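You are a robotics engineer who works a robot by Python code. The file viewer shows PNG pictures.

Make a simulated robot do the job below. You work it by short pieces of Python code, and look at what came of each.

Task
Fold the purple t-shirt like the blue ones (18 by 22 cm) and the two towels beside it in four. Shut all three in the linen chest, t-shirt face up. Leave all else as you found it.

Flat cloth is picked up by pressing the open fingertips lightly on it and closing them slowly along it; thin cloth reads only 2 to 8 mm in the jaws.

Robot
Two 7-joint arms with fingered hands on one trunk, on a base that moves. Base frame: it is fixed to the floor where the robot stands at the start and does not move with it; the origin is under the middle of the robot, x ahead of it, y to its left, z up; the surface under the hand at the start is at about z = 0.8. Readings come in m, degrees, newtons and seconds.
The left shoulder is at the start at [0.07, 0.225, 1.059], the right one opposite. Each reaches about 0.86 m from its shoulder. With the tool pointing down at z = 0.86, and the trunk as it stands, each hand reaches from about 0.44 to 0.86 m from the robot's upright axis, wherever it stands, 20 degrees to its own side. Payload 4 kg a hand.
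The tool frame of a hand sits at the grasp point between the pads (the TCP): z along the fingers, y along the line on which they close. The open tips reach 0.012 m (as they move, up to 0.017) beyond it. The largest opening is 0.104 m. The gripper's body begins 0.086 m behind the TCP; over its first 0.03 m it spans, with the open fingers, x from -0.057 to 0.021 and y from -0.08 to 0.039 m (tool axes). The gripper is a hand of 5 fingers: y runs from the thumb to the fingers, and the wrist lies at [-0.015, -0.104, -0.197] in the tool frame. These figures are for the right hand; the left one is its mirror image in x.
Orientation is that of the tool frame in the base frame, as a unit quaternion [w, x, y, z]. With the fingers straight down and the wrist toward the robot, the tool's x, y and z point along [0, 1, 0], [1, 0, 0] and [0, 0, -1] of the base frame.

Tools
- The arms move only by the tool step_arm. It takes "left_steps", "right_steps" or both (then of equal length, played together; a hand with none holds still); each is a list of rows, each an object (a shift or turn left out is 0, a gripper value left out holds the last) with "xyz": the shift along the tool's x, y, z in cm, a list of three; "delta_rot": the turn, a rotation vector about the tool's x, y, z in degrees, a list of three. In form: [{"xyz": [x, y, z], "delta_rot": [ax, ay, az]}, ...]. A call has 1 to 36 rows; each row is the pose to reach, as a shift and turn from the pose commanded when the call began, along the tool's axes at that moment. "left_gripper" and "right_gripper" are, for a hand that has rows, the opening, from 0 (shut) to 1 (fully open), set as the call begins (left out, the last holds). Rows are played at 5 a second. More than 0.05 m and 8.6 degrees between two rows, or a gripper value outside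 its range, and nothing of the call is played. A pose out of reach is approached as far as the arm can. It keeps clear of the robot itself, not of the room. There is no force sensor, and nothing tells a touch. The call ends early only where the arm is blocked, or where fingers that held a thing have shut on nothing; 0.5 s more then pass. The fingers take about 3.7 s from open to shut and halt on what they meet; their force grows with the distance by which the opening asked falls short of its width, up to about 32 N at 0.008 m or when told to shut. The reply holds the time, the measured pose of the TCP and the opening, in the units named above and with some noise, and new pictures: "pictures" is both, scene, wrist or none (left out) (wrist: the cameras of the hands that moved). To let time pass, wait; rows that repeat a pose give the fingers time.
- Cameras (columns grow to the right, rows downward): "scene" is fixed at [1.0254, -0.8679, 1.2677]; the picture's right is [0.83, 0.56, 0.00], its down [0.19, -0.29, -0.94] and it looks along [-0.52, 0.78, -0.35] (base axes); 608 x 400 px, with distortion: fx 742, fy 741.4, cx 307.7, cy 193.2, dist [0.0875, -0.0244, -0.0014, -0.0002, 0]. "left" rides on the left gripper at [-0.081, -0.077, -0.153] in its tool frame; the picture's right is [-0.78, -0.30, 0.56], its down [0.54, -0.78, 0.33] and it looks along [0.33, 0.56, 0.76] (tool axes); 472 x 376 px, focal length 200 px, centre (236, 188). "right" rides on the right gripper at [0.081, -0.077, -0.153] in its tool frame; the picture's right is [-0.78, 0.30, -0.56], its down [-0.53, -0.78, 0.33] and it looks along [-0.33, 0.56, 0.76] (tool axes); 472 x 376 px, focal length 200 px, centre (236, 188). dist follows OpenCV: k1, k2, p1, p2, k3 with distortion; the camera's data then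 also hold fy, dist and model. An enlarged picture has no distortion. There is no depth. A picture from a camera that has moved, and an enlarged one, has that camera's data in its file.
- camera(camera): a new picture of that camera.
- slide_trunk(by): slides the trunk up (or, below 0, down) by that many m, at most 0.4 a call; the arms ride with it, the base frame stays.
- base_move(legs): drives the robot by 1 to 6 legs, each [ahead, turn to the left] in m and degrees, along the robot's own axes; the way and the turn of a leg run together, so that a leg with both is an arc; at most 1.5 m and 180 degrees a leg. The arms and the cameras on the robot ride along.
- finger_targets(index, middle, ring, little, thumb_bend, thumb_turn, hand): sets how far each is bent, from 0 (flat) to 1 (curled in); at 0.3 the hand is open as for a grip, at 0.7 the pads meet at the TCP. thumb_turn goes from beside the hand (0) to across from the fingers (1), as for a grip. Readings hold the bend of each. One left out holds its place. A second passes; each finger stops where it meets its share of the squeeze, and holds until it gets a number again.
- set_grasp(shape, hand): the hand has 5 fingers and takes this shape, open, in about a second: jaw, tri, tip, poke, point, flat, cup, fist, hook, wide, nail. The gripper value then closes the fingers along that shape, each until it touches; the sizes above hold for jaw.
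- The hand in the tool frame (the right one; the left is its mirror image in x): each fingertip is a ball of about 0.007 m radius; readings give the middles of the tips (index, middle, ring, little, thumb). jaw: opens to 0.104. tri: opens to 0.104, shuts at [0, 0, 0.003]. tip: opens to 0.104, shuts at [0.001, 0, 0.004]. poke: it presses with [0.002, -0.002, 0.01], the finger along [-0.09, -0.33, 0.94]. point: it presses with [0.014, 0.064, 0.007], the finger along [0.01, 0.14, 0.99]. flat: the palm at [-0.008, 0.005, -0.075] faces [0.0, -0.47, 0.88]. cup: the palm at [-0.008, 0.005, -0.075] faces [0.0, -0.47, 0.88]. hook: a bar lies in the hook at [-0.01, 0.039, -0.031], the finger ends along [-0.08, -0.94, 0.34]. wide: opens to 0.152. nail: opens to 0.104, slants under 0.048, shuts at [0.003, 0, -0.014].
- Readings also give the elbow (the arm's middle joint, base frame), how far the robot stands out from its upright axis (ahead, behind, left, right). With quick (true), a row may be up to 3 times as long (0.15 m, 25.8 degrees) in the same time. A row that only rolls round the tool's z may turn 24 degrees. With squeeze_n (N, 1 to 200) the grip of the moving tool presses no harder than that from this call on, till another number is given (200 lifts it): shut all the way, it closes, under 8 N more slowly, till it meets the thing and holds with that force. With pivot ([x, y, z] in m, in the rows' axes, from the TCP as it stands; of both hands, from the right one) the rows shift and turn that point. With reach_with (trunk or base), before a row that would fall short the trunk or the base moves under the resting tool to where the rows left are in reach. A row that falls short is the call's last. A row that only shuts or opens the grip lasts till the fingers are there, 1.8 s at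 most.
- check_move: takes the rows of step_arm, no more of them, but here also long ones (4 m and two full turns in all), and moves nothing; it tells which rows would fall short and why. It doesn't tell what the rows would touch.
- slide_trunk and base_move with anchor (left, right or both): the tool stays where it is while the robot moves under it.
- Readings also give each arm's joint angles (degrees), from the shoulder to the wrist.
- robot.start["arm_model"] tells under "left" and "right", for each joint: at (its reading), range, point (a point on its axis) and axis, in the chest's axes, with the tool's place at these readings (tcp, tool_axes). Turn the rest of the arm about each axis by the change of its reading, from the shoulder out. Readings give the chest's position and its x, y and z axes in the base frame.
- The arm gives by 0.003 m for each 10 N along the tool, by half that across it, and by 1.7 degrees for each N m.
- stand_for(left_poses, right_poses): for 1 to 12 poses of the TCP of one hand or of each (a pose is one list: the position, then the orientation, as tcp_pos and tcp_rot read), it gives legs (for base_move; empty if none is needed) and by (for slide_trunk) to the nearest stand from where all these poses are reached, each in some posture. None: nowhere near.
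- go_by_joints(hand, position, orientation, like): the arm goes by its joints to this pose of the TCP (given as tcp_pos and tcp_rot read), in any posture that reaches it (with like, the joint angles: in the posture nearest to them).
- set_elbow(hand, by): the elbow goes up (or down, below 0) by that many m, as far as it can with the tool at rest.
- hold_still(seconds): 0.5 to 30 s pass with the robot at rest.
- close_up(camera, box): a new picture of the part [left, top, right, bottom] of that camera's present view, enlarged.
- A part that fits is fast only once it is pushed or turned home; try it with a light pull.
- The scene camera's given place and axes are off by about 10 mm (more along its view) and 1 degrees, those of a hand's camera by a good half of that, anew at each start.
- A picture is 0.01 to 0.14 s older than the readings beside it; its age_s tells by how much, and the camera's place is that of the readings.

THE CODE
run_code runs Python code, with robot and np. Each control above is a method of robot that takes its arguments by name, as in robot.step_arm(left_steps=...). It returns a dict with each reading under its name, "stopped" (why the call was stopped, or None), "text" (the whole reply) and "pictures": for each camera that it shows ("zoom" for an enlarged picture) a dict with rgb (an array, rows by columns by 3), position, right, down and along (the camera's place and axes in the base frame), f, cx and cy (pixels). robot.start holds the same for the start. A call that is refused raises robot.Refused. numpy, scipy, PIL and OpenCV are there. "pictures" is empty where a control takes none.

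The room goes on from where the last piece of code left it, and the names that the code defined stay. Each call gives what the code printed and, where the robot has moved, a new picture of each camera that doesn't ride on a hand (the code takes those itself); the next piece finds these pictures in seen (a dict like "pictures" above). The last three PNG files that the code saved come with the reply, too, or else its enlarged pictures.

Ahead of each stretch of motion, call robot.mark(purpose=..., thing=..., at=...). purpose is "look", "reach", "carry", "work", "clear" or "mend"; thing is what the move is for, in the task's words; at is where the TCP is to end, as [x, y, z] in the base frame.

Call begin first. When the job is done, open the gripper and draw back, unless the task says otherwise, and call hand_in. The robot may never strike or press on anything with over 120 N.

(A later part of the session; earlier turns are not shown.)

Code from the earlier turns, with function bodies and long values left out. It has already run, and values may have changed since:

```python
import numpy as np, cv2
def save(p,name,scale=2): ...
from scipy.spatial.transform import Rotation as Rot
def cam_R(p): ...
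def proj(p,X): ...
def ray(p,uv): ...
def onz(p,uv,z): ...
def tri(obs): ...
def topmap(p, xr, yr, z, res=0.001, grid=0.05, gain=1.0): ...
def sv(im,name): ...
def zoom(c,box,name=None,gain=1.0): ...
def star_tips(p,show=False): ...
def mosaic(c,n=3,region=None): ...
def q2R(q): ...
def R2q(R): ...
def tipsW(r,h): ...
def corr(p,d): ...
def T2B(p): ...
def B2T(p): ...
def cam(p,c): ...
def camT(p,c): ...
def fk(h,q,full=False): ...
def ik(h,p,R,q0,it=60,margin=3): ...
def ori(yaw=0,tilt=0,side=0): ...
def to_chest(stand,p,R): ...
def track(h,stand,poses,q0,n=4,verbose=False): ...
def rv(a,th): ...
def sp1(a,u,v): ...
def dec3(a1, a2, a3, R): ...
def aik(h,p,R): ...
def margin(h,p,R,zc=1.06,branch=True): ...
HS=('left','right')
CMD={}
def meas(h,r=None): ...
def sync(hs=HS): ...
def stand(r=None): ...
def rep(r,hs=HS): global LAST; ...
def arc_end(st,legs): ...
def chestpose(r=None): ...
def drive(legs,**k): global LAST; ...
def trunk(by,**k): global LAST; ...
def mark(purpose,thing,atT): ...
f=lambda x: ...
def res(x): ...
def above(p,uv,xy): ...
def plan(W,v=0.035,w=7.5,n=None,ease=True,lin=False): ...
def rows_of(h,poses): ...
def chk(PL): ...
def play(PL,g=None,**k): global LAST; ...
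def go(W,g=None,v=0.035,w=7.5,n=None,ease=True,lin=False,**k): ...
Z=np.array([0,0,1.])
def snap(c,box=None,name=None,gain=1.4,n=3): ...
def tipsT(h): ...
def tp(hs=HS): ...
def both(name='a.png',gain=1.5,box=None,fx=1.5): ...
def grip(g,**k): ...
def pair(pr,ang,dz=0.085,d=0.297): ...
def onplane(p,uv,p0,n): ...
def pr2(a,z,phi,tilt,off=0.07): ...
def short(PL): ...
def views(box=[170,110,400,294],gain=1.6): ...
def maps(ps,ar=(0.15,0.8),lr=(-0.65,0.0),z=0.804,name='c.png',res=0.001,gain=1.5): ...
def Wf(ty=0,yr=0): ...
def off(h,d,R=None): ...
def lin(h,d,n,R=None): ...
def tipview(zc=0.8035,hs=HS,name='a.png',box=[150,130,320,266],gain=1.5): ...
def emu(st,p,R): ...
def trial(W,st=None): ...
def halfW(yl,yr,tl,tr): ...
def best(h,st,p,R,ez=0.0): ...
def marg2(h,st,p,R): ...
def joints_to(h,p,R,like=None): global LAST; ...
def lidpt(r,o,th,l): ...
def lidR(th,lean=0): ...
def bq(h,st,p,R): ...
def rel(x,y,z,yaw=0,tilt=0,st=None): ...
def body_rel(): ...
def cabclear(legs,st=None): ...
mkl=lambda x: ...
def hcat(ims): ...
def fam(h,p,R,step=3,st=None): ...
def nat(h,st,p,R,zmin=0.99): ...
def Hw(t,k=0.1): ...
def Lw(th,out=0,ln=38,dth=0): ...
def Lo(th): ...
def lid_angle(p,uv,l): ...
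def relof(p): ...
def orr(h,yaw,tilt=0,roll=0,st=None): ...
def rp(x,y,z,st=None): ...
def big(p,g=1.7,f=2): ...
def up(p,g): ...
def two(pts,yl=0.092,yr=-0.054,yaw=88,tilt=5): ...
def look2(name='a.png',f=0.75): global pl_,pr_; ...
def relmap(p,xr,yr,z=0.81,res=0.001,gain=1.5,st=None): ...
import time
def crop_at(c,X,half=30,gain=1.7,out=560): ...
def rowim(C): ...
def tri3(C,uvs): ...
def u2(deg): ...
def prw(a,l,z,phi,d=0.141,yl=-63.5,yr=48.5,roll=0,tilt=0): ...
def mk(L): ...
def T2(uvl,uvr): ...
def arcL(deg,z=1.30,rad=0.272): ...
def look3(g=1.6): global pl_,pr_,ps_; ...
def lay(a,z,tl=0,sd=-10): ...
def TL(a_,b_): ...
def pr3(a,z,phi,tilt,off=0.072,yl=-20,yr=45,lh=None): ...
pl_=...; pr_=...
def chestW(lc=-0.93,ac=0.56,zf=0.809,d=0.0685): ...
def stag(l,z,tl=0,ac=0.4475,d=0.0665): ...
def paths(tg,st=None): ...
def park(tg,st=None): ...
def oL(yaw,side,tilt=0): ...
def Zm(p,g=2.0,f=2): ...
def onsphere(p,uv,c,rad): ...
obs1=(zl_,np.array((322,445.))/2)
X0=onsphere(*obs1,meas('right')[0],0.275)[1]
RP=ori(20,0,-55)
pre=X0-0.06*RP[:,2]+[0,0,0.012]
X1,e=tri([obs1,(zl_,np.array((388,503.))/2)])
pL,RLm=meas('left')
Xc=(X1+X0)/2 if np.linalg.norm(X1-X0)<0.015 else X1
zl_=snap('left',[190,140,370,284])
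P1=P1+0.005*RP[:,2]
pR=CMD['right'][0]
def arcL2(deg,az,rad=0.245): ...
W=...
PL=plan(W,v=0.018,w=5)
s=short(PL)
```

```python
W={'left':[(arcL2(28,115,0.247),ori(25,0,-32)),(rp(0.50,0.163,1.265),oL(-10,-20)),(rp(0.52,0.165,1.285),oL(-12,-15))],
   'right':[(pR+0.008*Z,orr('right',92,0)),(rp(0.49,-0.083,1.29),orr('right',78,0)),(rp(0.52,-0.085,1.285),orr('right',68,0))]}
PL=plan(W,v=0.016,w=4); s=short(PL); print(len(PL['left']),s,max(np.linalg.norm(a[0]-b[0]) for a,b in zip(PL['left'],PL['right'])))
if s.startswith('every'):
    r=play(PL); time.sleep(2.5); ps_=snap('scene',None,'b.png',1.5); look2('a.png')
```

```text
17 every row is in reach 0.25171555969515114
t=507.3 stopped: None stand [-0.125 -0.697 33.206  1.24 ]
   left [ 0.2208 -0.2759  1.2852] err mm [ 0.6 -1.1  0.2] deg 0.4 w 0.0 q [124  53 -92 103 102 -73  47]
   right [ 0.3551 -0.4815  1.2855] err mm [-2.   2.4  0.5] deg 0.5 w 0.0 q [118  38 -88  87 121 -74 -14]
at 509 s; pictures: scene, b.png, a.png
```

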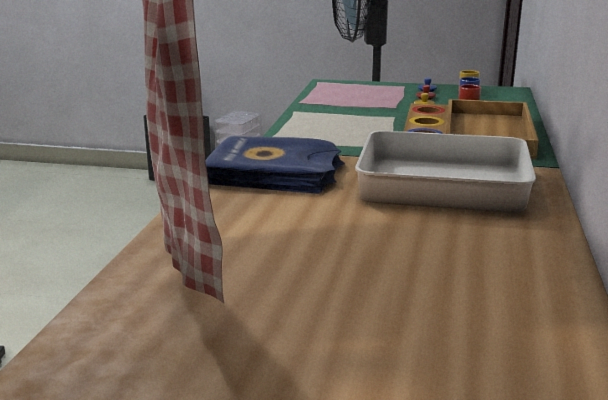

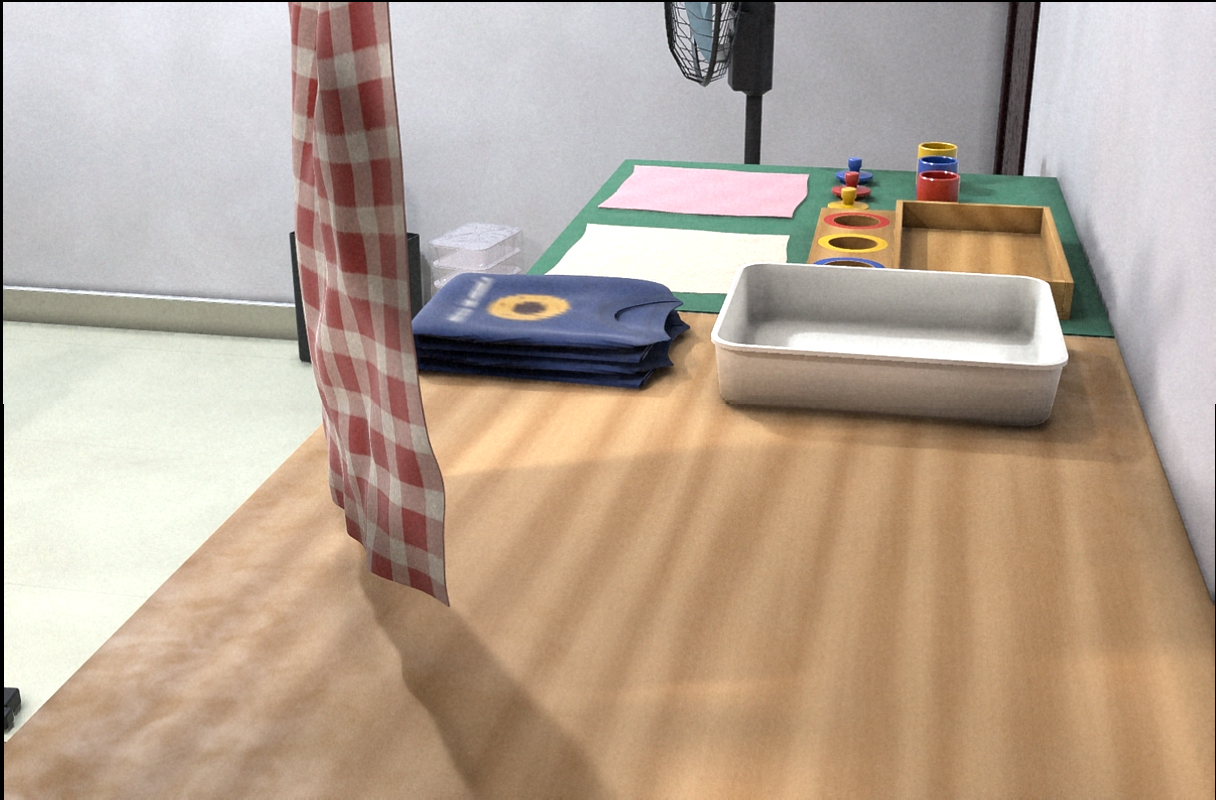

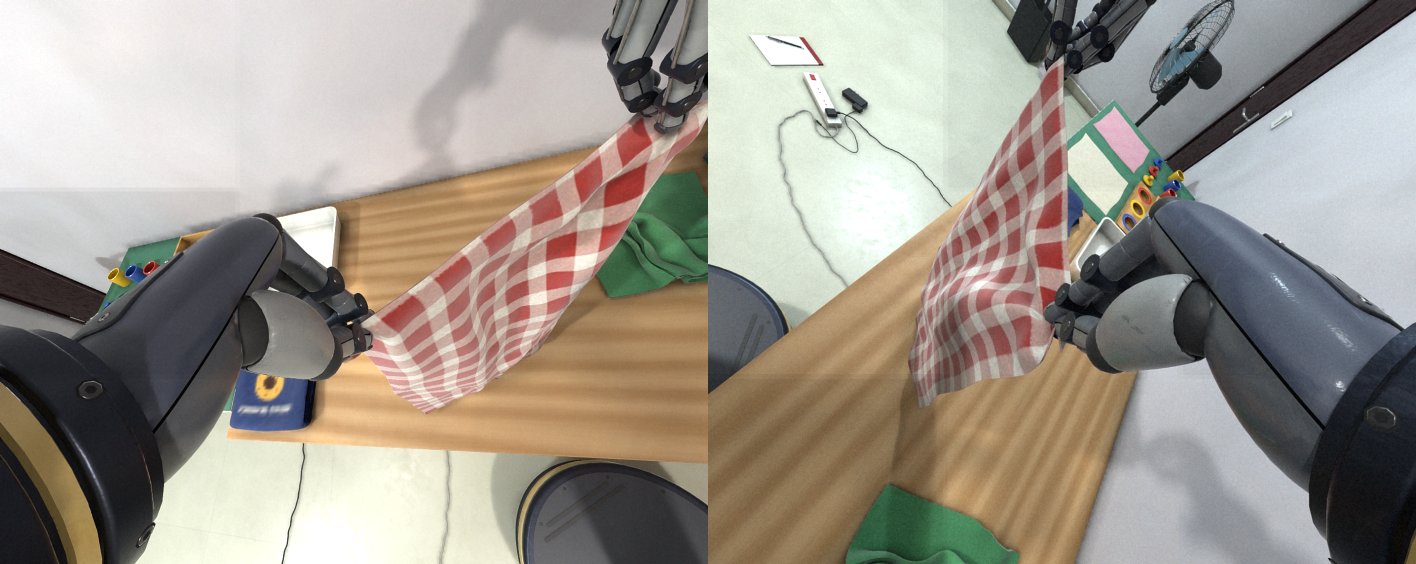

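```python
print('bottom R',tri([(pr_,(np.array((921,408.))-[708,0])*2),(ps_,np.array((449,605.)))]),'bottom L',tri([(pl_,np.array((425,413.))*2),(pr_,(np.array((918,318.))-[708,0])*2)]))
def tw(x,z,ro=0,yc=0.005,d=0.1215,yl=-12,yr=62,sd=-15):
    st=stand(); Ry=Rot.from_rotvec(-np.radians(ro)*u2(st[2]+90)).as_matrix()
    return {'left':(rp(x,yc+d,z),Ry@oL(yl,sd)),'right':(rp(x,yc-d,z),Ry@orr('right',yr))}
L_=[tw(0.63,1.275,10,0.02),tw(0.718,1.245,20),tw(0.718,1.225,20),tw(0.692,1.198,18),tw(0.625,1.14,12),tw(0.545,1.07,5),tw(0.455,0.995,0)]
PL=plan(mk(L_),v=0.019,w=5); s=short(PL); print(len(PL['left']),s)
if s.startswith('every'):
    mark('work','towels',L_[-1]['right'][0])
    r=play(PL); ps_=snap('scene',None,'b.png',1.4); look2('a.png')
    sv(np.hstack([relmap(p,(0.40,0.80),(-0.25,0.25),z=0.802,res=0.001,gain=1.6) for p in (pl_,pr_,ps_)]),'c.png')
```

```text
bottom R (array([ 0.38516483, -0.51471406,  0.86051713]), [0.0024183816208242135, 0.002418381620824185]) bottom L (array([ 0.27113562, -0.16811768,  0.08933024]), [0.010342880224873447, 0.010342880224873573])
33 every row is in reach
t=516.4 stopped: None stand [-0.125 -0.697 33.203  1.241]
   left [ 0.1866 -0.342   0.9949] err mm [-0.1  0.1 -0.1] deg 0.3 w 0.0 q [  95   58 -109  131   49  -51   81]
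   right [ 0.3195 -0.5439  0.9957] err mm [-0.3  1.6  0.7] deg 0.3 w 0.0 q [  97   54 -108  120   84  -41    6]
at 517 s; pictures: scene, b.png, a.png, c.png
```

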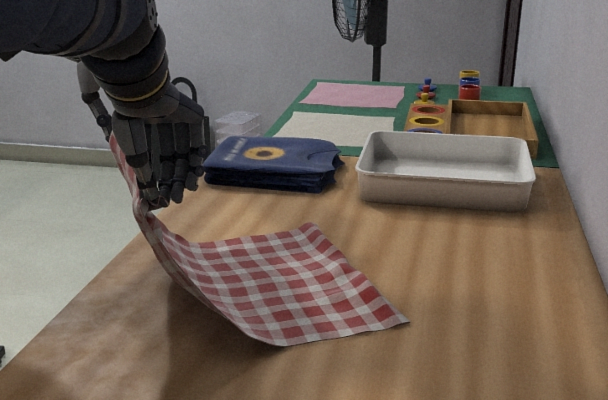

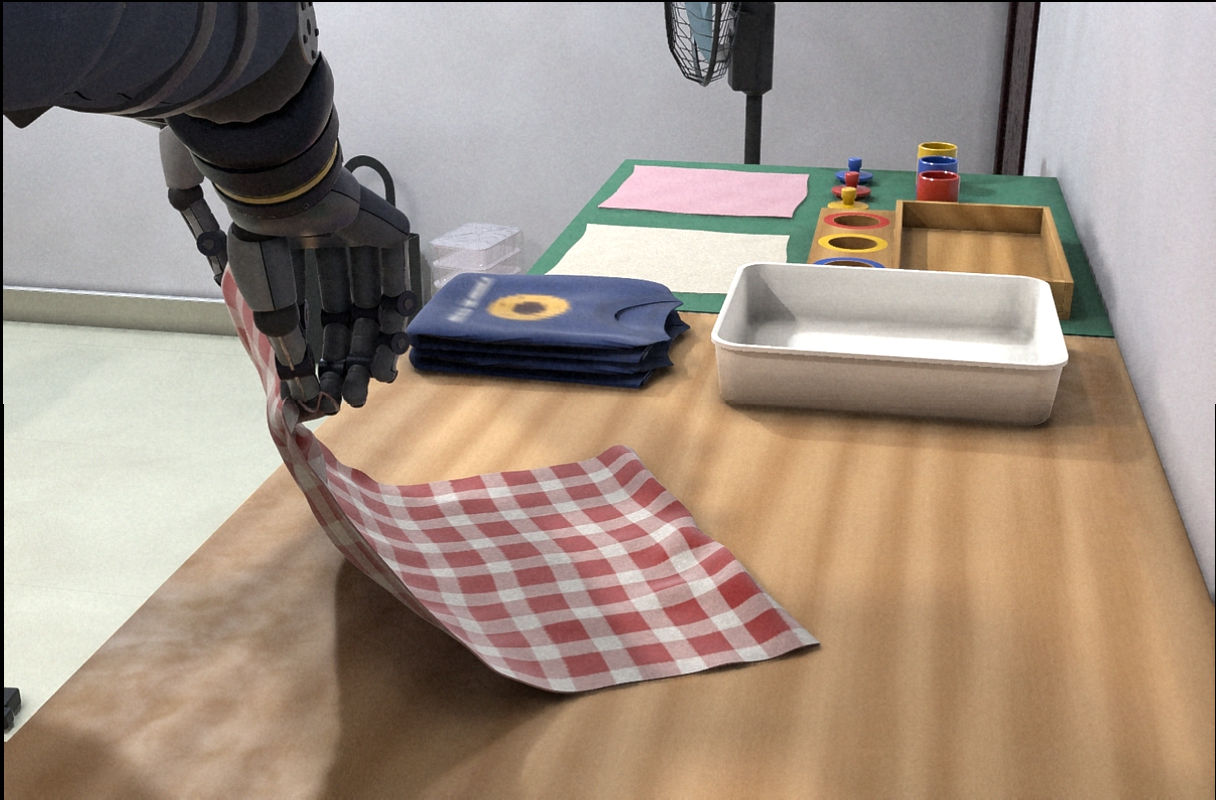

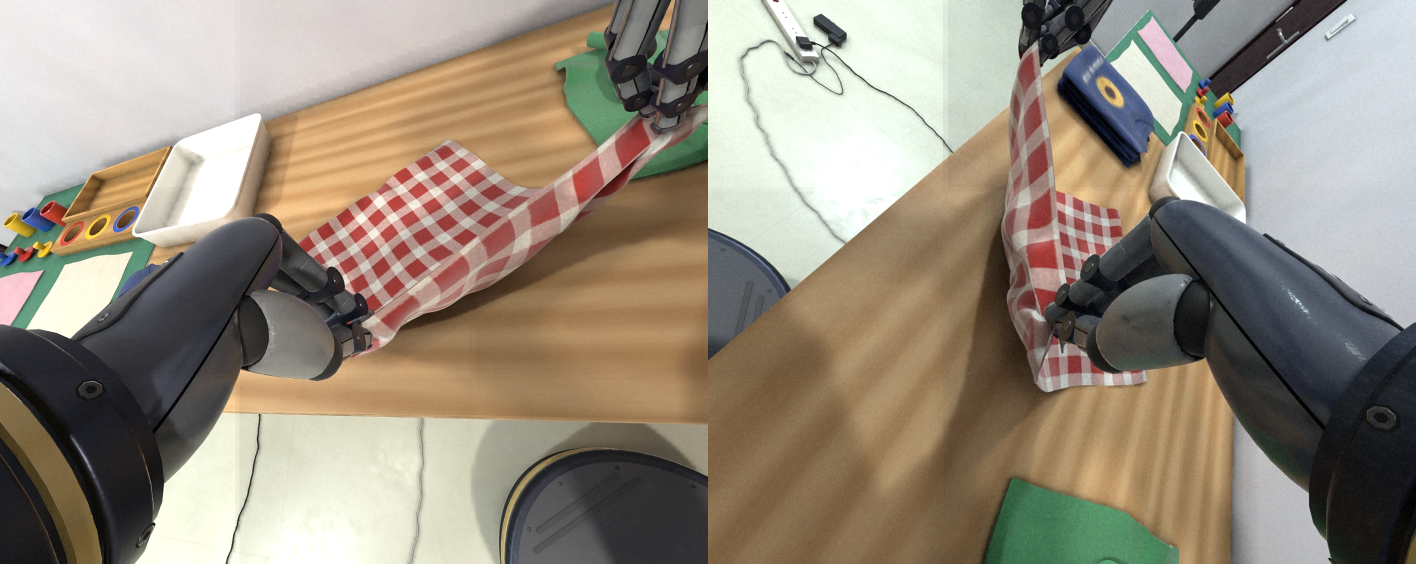

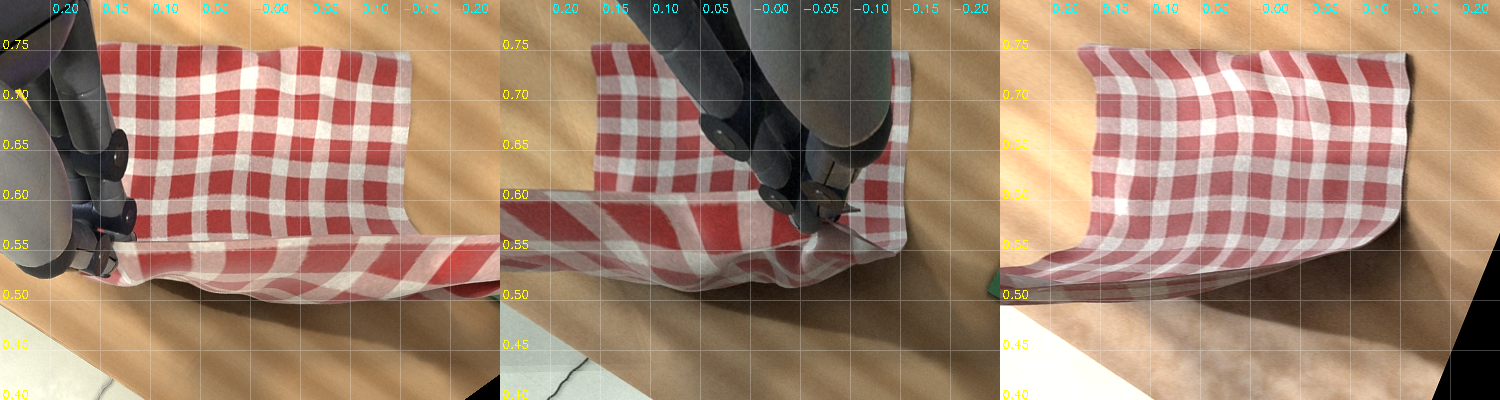

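```python
F0=stand()
def tw(x,z,ro=0,yc=0.012,d=0.1215,yl=-12,yr=62,sd=-15,st=None):
    st=st or F0; Ry=Rot.from_rotvec(-np.radians(ro)*u2(st[2]+90)).as_matrix()
    return {'left':(rp(x,yc+d,z,st),Ry@ori(yl+st[2],0,sd)),'right':(rp(x,yc-d,z,st),Ry@orr('right',yr,st=st))}
mark('work','towels',tw(0.728,0.822)['right'][0])
r=go(mk([tw(0.46,0.977,0,0.008)]),v=0.012)
r=drive([[0.07,0]])
L_=[tw(0.575,0.985,0),tw(0.63,0.967,2,sd=-12),tw(0.685,0.915,5,sd=-9),tw(0.716,0.855,8,sd=-6)]
PL=plan(mk(L_),v=0.019,w=5); s=short(PL); print(len(PL['left']),s)
def rmaps(ps,xr,yr,z=0.803,res=0.001,name='c.png',st=None): sv(np.hstack([relmap(p,xr,yr,z=z,res=res,gain=1.6,st=st or F0) for p in ps]),name)
if s.startswith('every'):
    r=play(PL); ps_=snap('scene',None,'b.png',1.4); look2('a.png'); rmaps((pl_,pr_,ps_),(0.45,0.82),(-0.22,0.22),res=0.0008)
```

```text
t=517.6 stopped: None stand [-0.125 -0.697 33.206  1.241]
   left [ 0.1894 -0.3368  0.9773] err mm [0.  0.3 0.3] deg 0.2 w 0.0 q [  92   58 -109  129   46  -50   81]
   right [ 0.3223 -0.5385  0.9777] err mm [-0.2  2.   0.7] deg 0.3 w 0.0 q [  94   53 -108  119   81  -39    6]
t=519.2 stopped: None stand [-0.068 -0.661 33.128  1.241]
   left [ 0.2465 -0.3003  0.9769] err mm [0. 0. 0.] deg 0.0 w 0.0 q [  92   58 -109  129   46  -50   82]
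   right [ 0.3793 -0.502   0.9777] err mm [0. 0. 0.] deg 0.0 w 0.0 q [  94   53 -108  119   81  -39    6]
15 every row is in reach
t=523.0 stopped: None stand [-0.068 -0.66  33.128  1.242]
   left [ 0.4012 -0.1942  0.8551] err mm [-0.3 -0.7  0.1] deg 0.1 w 0.0 q [  78   35 -109   84   34  -34   75]
   right [ 0.5339 -0.3964  0.8557] err mm [-0.6  0.5  0.7] deg 0.3 w 0.0 q [ 74  31 -99  69 101 -30 -37]
at 527 s; pictures: scene, b.png, a.png, c.png
```

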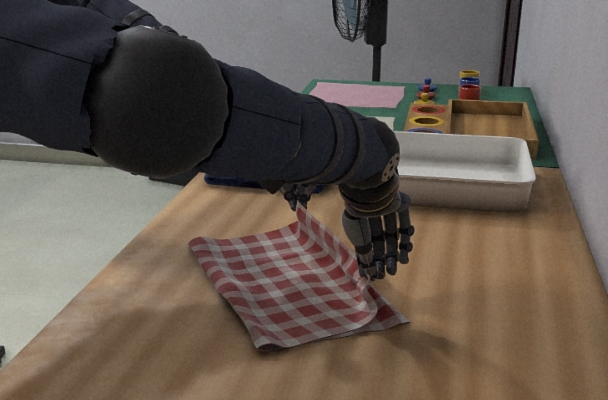

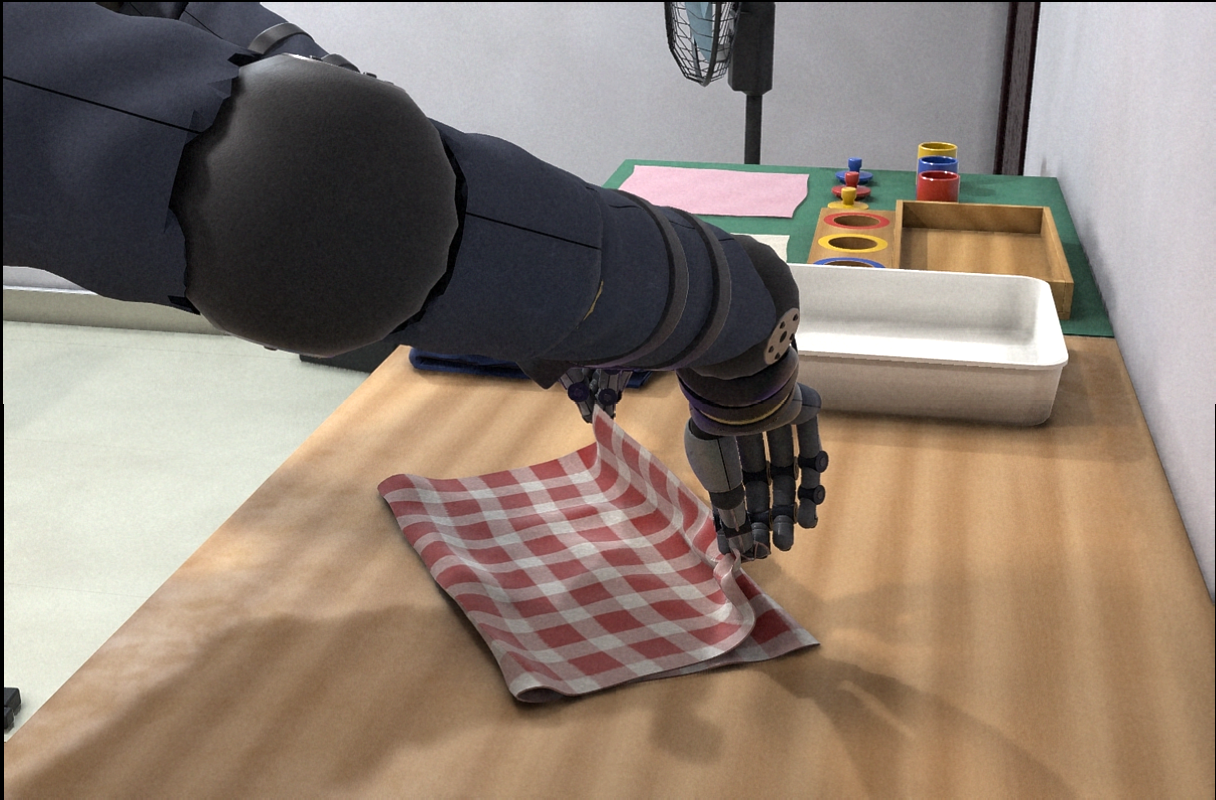

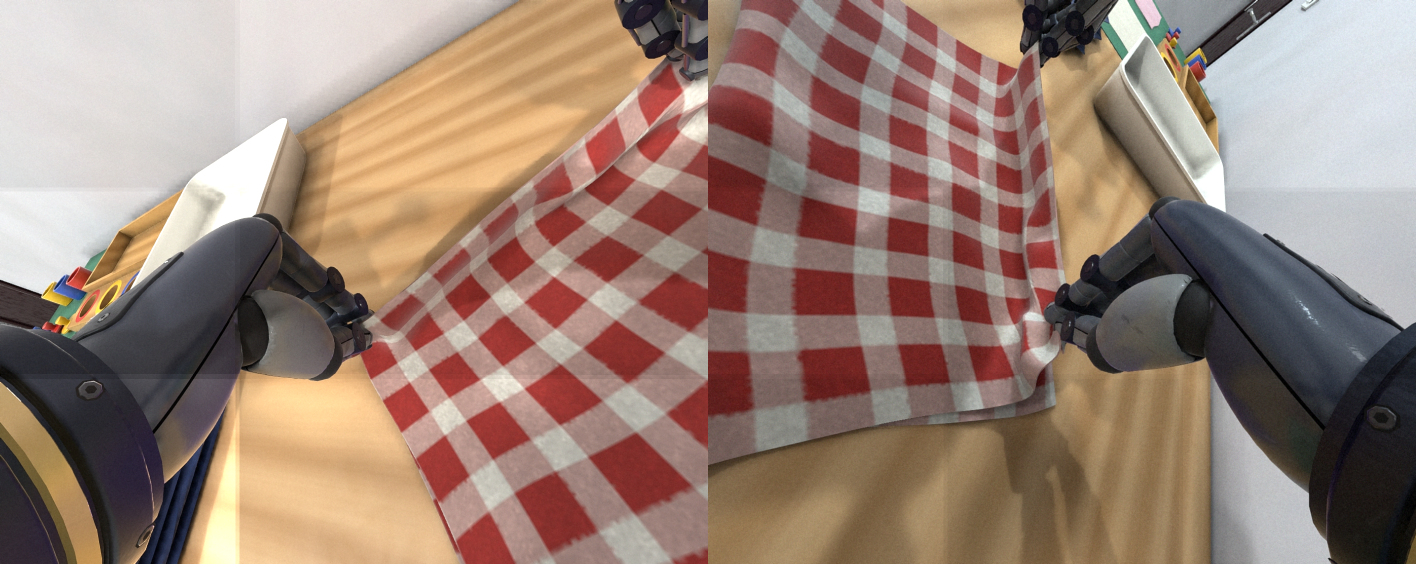

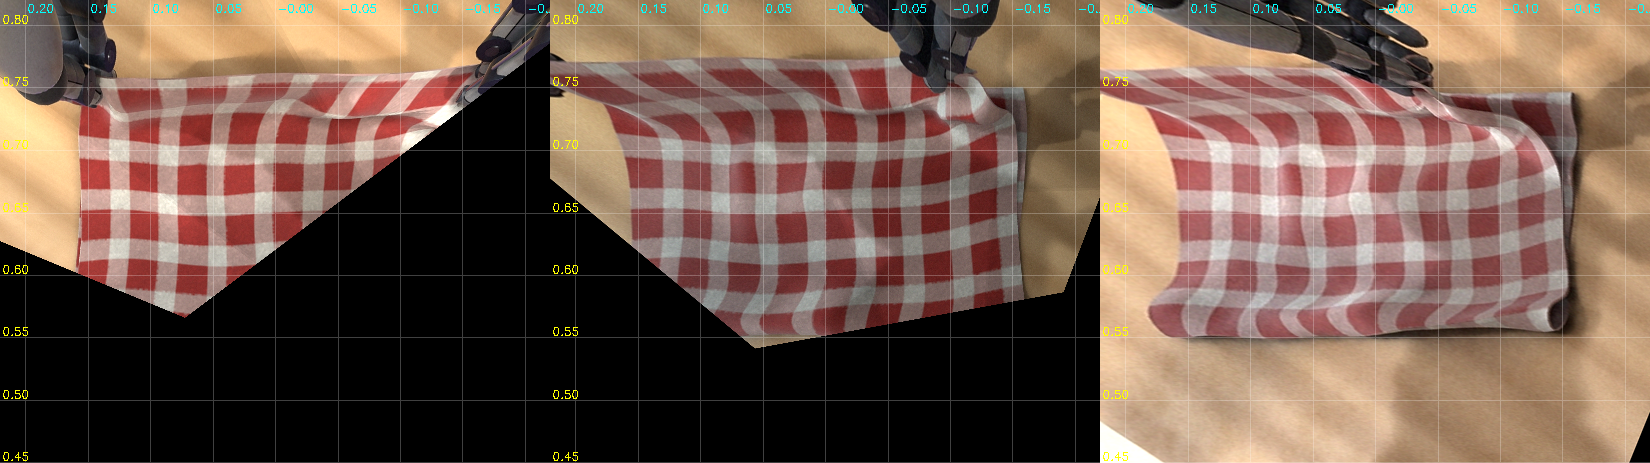

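```python
L_=[tw(0.66,0.925,4,sd=-8),tw(0.595,0.98,0,sd=-11),tw(0.54,0.988,0,sd=-13),tw(0.585,0.975,0,sd=-12),tw(0.642,0.923,3,sd=-10),tw(0.688,0.873,6,sd=-8),tw(0.716,0.835,10,sd=-6)]
PL=plan(mk(L_),v=0.02,w=5); s=short(PL); print(len(PL['left']),s)
if s.startswith('every'):
    mark('mend','towels',L_[-1]['right'][0])
    r=play(PL); ps_=snap('scene',None,'b.png',1.4); look2('a.png'); rmaps((pl_,pr_,ps_),(0.45,0.82),(-0.22,0.22),res=0.0008)
```

```text
26 every row is in reach
t=535.6 stopped: None stand [-0.068 -0.66  33.128  1.241]
   left [ 0.4011 -0.1946  0.8348] err mm [-0.4 -1.1 -0.2] deg 0.2 w 0.0 q [  74   35 -107   83   27  -33   79]
   right [ 0.534  -0.3967  0.8351] err mm [-0.5  0.2  0.1] deg 0.3 w 0.0 q [ 72  31 -99  68 100 -26 -39]
at 536 s; pictures: scene, b.png, a.png, c.png
```

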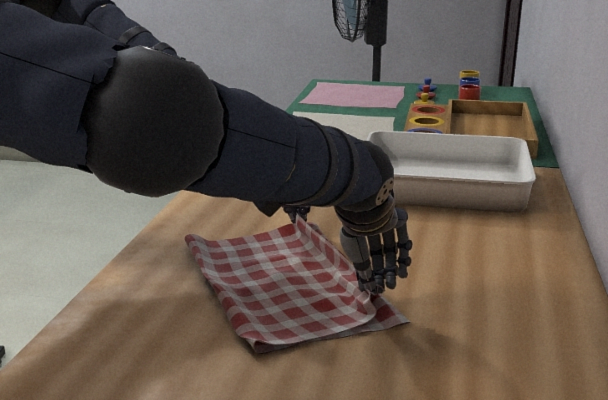

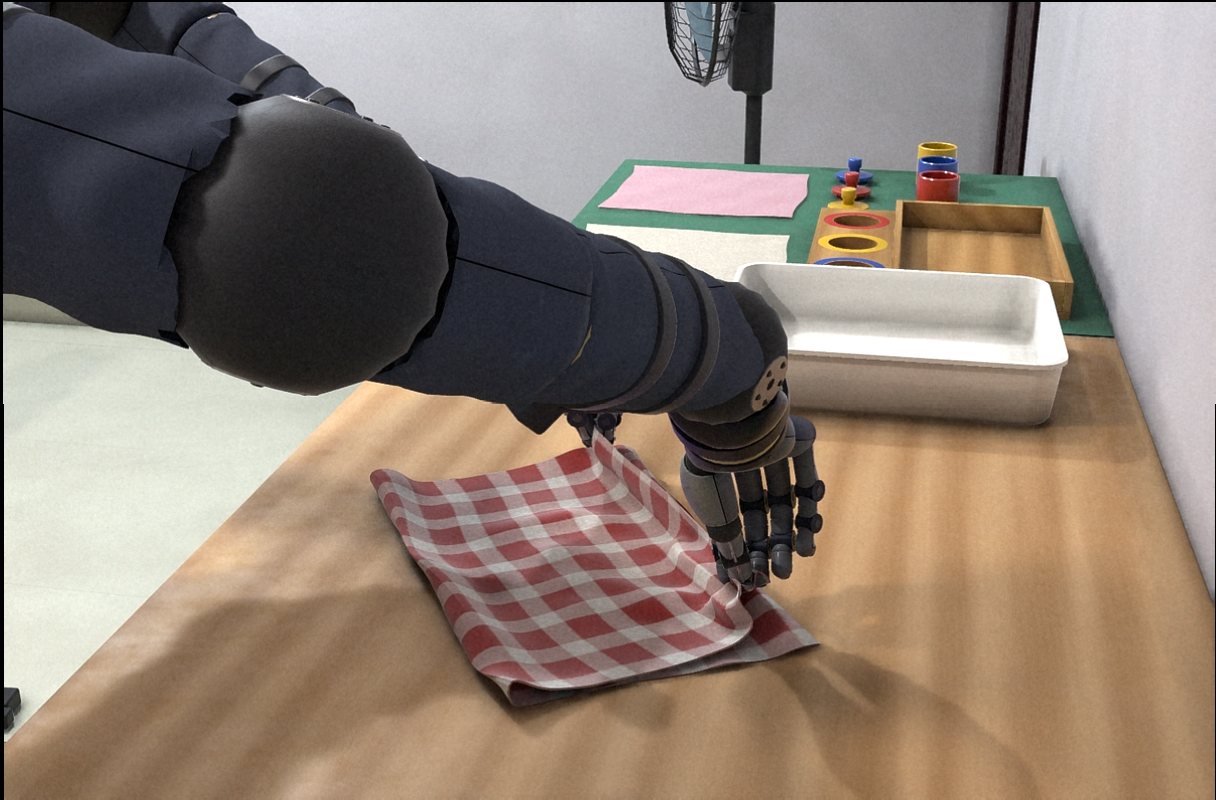

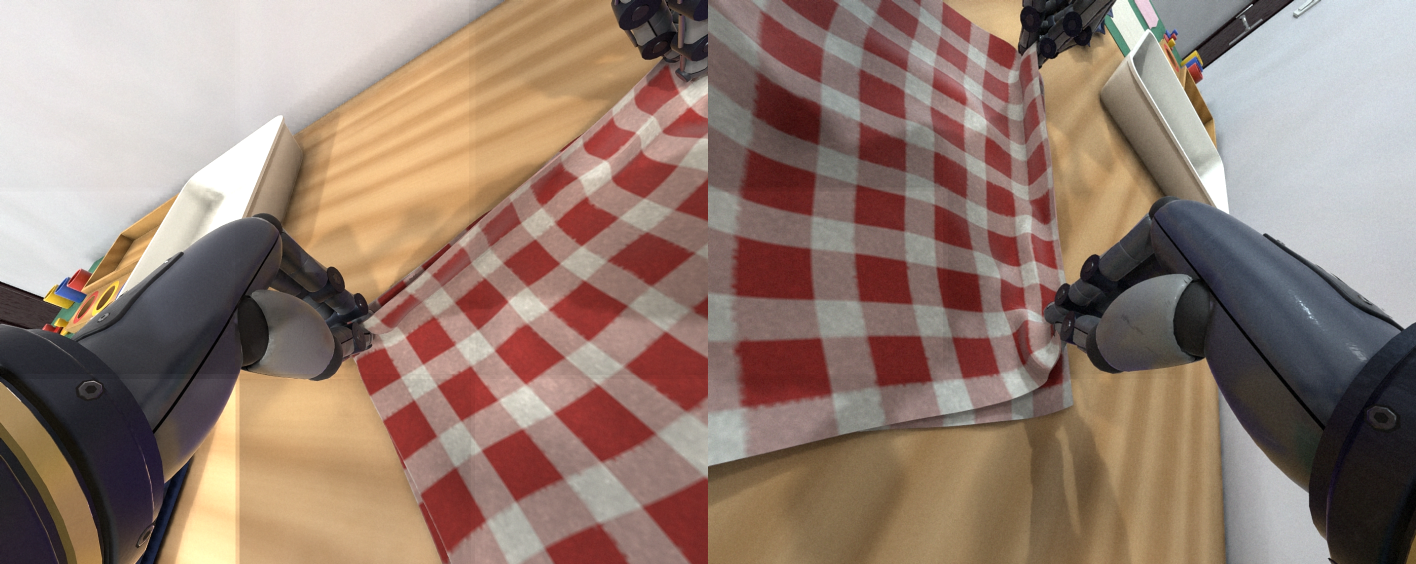

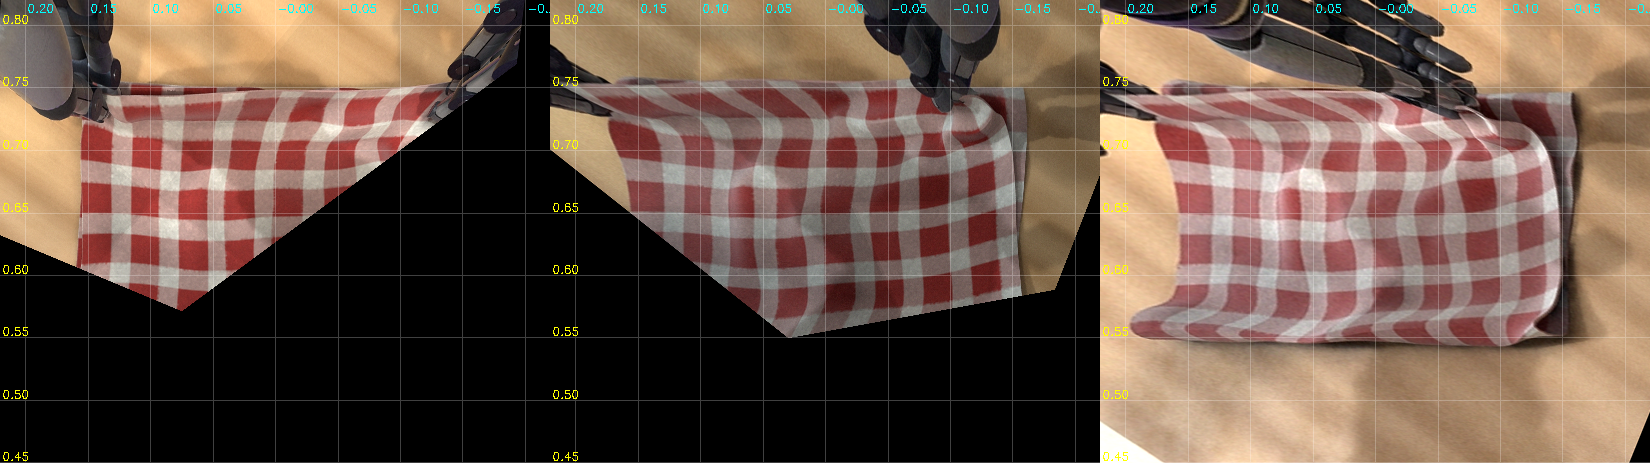

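```python
r=go(mk([tw(0.727,0.821,10,sd=-5)]),n=2)
def sh(w,dl,dr): return {'left':(w['left'][0]+dl*u2(F0[2]+90),w['left'][1]),'right':(w['right'][0]+dr*u2(F0[2]+90),w['right'][1])}
L_=[sh(tw(0.733,0.820,8,sd=-4),0.001,-0.006),sh(tw(0.745,0.820,5,sd=-2),0.003,-0.022),sh(tw(0.756,0.823,3,sd=0),0.005,-0.04),sh(tw(0.745,0.87,0,sd=0),0.01,-0.045)]
PL=plan(mk(L_),v=0.009,w=3); s=short(PL); print(len(PL['left']),s)
if s.startswith('every'):
    mark('clear','towels',L_[-1]['right'][0])
    r=play(PL,{'left':0.22,'right':0.22})
    r=go({'left':[(rp(0.735,0.165,0.91,F0),ori(F0[2]-45))],'right':[(rp(0.66,-0.12,0.93,F0),ori(F0[2]+75))]},v=0.03)
    ps_=snap('scene',None,'b.png',1.4); look2('a.png'); rmaps((pl_,pr_,ps_),(0.45,0.82),(-0.22,0.22),res=0.0008)
```

```text
t=537.3 stopped: None stand [-0.068 -0.661 33.128  1.241]
   left [ 0.4103 -0.188   0.8216] err mm [-0.4 -0.5  0.6] deg 0.3 w 0.0 q [  72   32 -107   78   26  -32   78]
   right [ 0.5428 -0.3904  0.8219] err mm [-0.9  0.5  0.9] deg 0.4 w 0.0 q [ 69  28 -96  62 103 -28 -45]
13 every row is in reach
t=540.3 stopped: None stand [-0.068 -0.66  33.128  1.241]
   left [ 0.4204 -0.1693  0.8698] err mm [ 0.2  0.  -0.2] deg 0.2 w 0.0224 q [  86   27 -117   73   60  -35   58]
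   right [ 0.5828 -0.4192  0.87  ] err mm [-0.6 -0.6 -0. ] deg 0.2 w 0.0224 q [ 73  27 -90  50 114 -48 -54]
t=541.8 stopped: None stand [-0.068 -0.66  33.123  1.24 ]
   left [ 0.3999 -0.1569  0.9102] err mm [-0.2 -0.1  0.2] deg 0.3 w 0.0224 q [  84   35 -106   69  103  -35  -18]
   right [ 0.4935 -0.4368  0.9305] err mm [ 0.1 -0.5  0.5] deg 0.3 w 0.0224 q [ 80  38 -94  78 110 -49 -45]
at 542 s; pictures: scene, b.png, a.png, c.png
```

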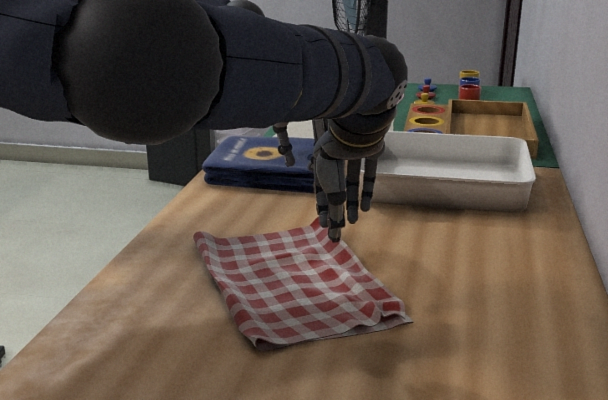

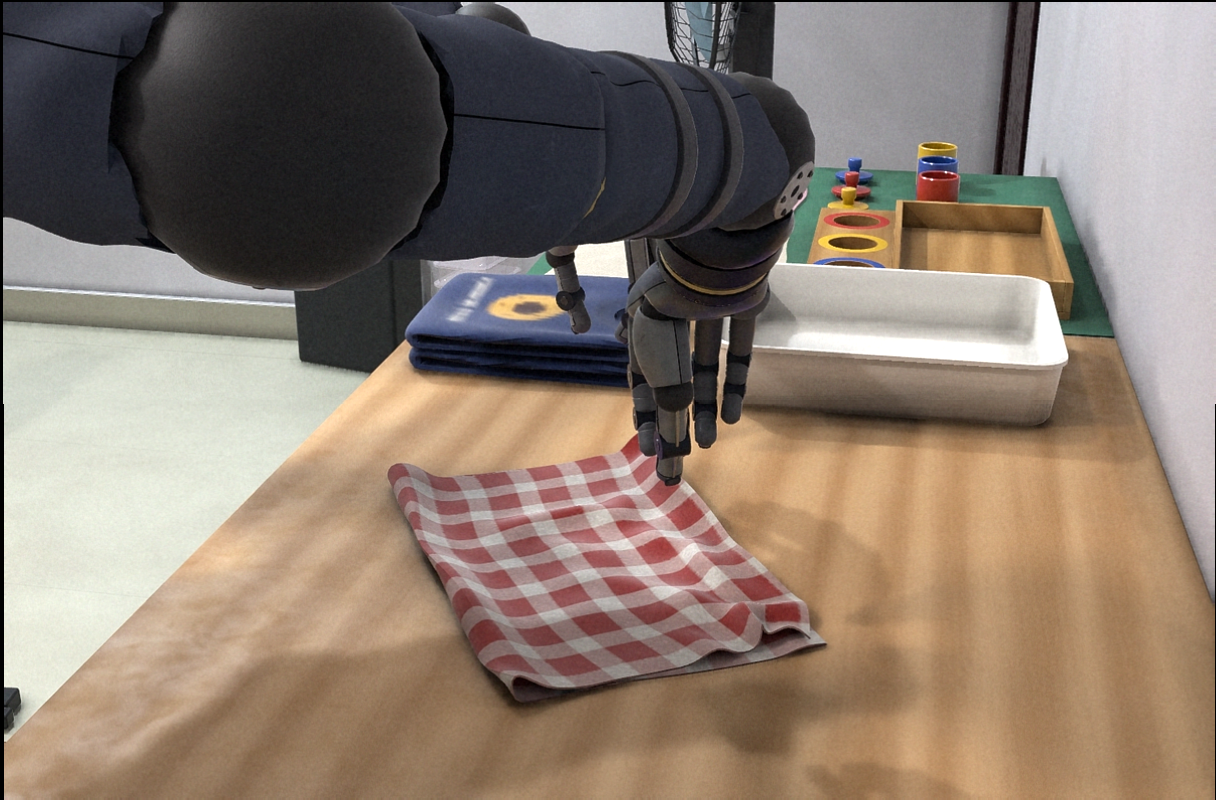

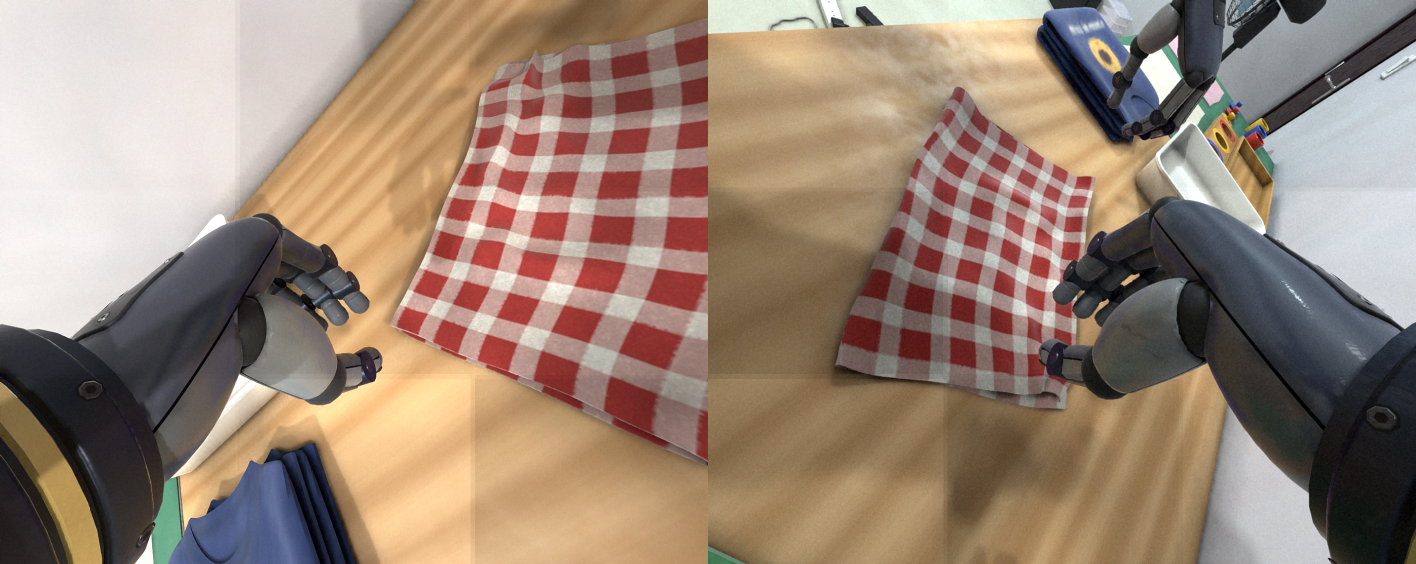

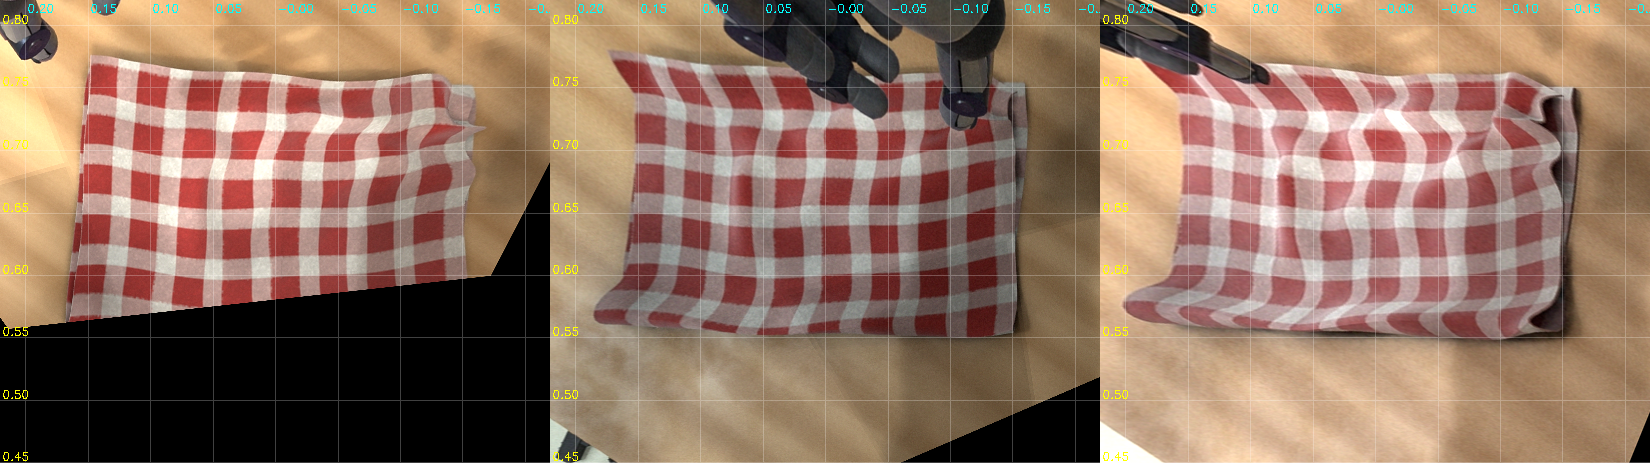

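```python
def sg(y,z,tl,tr,xf=0.742,xn=0.588,yl=-85,yr=88,F=None):
    F=F or F0
    return {'left':(rp(xf,y,z,F),ori(F[2]+yl,tl)),'right':(rp(xn,y,z,F),ori(F[2]+yr,tr))}
key=[sg(0.125,0.811,3,-3),sg(0.0,0.90,-3,10),sg(-0.11,0.83,-12,25),sg(-0.16,0.82,-3,8),sg(-0.13,0.811,-3,3)]
s0=stand()
for fwd,zt in [(0,1.24),(0,1.14),(0.05,1.24),(0.05,1.16),(0.08,1.24),(0.10,1.2)]:
    st=tuple(arc_end(s0,[[fwd,0]]))+(zt,)
    print(fwd,zt,np.round(st,3),[[marg2(h,st,*w[h]) for w in key] for h in HS])
for fwd,tn,zt in [(0.08,-8,1.24),(0.08,-15,1.2),(0.12,-20,1.24)]:
    st=tuple(arc_end(s0,[[fwd,tn]]))+(zt,)
    print(fwd,tn,zt,np.round(st,3),[[marg2(h,st,*w[h]) for w in key] for h in HS])
```

```text
0 1.24 [-0.068 -0.66  33.123  1.24 ] [[-1, -1, -1, -1, -1], [25, 54, 52, 56, 61]]
0 1.14 [-0.068 -0.66  33.123  1.14 ] [[31, 27, -1, -1, -1], [29, 52, 50, 54, 54]]
0.05 1.24 [-2.6000e-02 -6.3300e-01  3.3123e+01  1.2400e+00] [[42, 36, -1, -1, -1], [30, 46, 55, 54, 53]]
0.05 1.16 [-2.6000e-02 -6.3300e-01  3.3123e+01  1.1600e+00] [[52, 38, -1, -1, -1], [32, 41, 48, 45, 44]]
0.08 1.24 [-1.0000e-03 -6.1700e-01  3.3123e+01  1.2400e+00] [[52, 41, -1, -1, -1], [32, 40, 52, 47, 46]]
0.1 1.2 [ 1.6000e-02 -6.0600e-01  3.3123e+01  1.2000e+00] [[58, 45, 19, 15, 20], [34, 32, 42, 38, 37]]
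0.08 -8 1.24 [ 2.0000e-03 -6.2100e-01  2.5123e+01  1.2400e+00] [[57, 55, 29, 25, 30], [21, 47, 56, 54, 53]]
0.08 -15 1.2 [ 4.0000e-03 -6.2600e-01  1.8123e+01  1.2000e+00] [[57, 58, 45, 41, 45], [-1, 40, 51, 56, 52]]
0.12 -20 1.24 [ 0.042 -0.614 13.123  1.24 ] [[56, 45, 56, 52, 56], [-1, 34, 49, 52, 47]]
at 542 s; pictures: none, as the robot has not moved
```

```python
for tn,zt in [(-6,1.14),(-12,1.14),(-18,1.14),(-24,1.14),(-18,1.10)]:
    st=tuple(arc_end(s0,[[0,tn]]))+(zt,)
    print(tn,zt,[[marg2(h,st,*w[h]) for w in key] for h in HS])
key2=[sg(0.125,0.811,3,-3,yl=-72),sg(0.0,0.90,-3,10,yl=-72),sg(-0.11,0.83,-12,25,yl=-72),sg(-0.16,0.82,-3,8,yl=-72),sg(-0.13,0.811,-3,3,yl=-72)]
for tn,zt in [(0,1.14),(-6,1.14),(-12,1.14),(-18,1.14)]:
    st=tuple(arc_end(s0,[[0,tn]]))+(zt,)
    print('yl-72',tn,zt,[[marg2(h,st,*w[h]) for w in key2] for h in HS])
```

```text
-6 1.14 [[45, 41, -1, -1, -1], [20, 47, 50, 52, 56]]
-12 1.14 [[50, 50, 25, 17, 27], [-1, 38, 48, 50, 49]]
-18 1.14 [[51, 52, 40, 36, 41], [-1, 29, 40, 43, 39]]
-24 1.14 [[52, 53, 52, 48, 53], [-1, 19, 31, 33, 29]]
-18 1.1 [[49, 49, 41, 37, 43], [-1, 29, 42, 45, 41]]
yl-72 0 1.14 [[47, 33, -1, -1, -1], [29, 52, 50, 54, 54]]
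yl-72 -6 1.14 [[57, 45, -1, -1, 18], [20, 47, 50, 52, 56]]
yl-72 -12 1.14 [[59, 56, 30, 27, 33], [-1, 38, 48, 50, 49]]
yl-72 -18 1.14 [[60, 58, 42, 40, 45], [-1, 29, 40, 43, 39]]
at 542 s; pictures: none, as the robot has not moved
```

```python
import linecache, time
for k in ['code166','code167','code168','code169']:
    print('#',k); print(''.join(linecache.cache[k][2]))
print(stand(), CMD['left'][0], CMD['right'][0])
look3()
rmaps([pl_,pr_,ps_],(0.45,0.85),(-0.25,0.25),z=0.806)
```

```text
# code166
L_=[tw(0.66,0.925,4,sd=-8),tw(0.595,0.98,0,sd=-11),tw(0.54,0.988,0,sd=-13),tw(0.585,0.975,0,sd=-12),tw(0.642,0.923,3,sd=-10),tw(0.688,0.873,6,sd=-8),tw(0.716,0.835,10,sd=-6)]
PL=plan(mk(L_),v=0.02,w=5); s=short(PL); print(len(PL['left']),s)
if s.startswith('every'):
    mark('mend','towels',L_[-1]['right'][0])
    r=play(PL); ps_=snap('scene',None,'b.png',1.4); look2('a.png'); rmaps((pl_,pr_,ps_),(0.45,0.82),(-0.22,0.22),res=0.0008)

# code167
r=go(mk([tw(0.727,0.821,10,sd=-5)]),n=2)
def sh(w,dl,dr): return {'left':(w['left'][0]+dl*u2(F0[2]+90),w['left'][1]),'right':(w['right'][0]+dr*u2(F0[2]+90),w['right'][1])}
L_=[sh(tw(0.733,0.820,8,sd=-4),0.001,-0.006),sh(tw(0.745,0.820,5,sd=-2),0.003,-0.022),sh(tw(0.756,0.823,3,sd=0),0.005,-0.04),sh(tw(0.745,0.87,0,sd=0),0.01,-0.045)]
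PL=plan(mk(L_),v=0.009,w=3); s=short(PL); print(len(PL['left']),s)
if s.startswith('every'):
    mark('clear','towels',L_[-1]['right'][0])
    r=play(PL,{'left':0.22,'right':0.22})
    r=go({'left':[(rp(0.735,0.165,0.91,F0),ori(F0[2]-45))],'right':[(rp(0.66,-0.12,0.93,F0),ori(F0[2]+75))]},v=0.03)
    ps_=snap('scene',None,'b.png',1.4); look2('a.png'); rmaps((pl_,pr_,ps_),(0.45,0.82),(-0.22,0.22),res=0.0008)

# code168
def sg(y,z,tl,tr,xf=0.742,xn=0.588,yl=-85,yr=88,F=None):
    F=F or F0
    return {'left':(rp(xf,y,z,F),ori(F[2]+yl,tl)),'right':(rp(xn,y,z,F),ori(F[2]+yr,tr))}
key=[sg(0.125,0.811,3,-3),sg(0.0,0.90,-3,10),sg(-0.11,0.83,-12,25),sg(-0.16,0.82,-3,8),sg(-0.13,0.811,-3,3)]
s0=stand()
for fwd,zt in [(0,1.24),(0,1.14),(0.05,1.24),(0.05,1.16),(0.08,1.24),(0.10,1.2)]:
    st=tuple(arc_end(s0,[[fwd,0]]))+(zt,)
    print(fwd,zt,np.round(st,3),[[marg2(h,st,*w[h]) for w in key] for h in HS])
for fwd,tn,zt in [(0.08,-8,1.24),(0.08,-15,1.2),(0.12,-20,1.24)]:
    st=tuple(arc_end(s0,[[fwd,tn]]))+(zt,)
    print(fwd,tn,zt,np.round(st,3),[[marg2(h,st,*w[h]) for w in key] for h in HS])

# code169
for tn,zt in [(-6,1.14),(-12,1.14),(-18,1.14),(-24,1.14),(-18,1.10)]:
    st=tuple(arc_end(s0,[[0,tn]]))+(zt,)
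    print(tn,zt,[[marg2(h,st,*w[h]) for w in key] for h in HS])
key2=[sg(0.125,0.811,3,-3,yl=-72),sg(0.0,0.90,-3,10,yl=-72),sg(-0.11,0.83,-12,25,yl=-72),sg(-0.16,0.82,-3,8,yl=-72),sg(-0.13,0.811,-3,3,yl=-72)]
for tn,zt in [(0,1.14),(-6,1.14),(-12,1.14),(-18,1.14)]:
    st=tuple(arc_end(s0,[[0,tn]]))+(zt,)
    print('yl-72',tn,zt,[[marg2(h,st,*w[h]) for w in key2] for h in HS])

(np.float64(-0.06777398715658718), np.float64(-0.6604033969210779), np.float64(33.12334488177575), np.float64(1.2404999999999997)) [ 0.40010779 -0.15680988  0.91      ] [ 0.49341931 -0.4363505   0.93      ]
at 542 s; pictures: b.png, a.png, c.png
```

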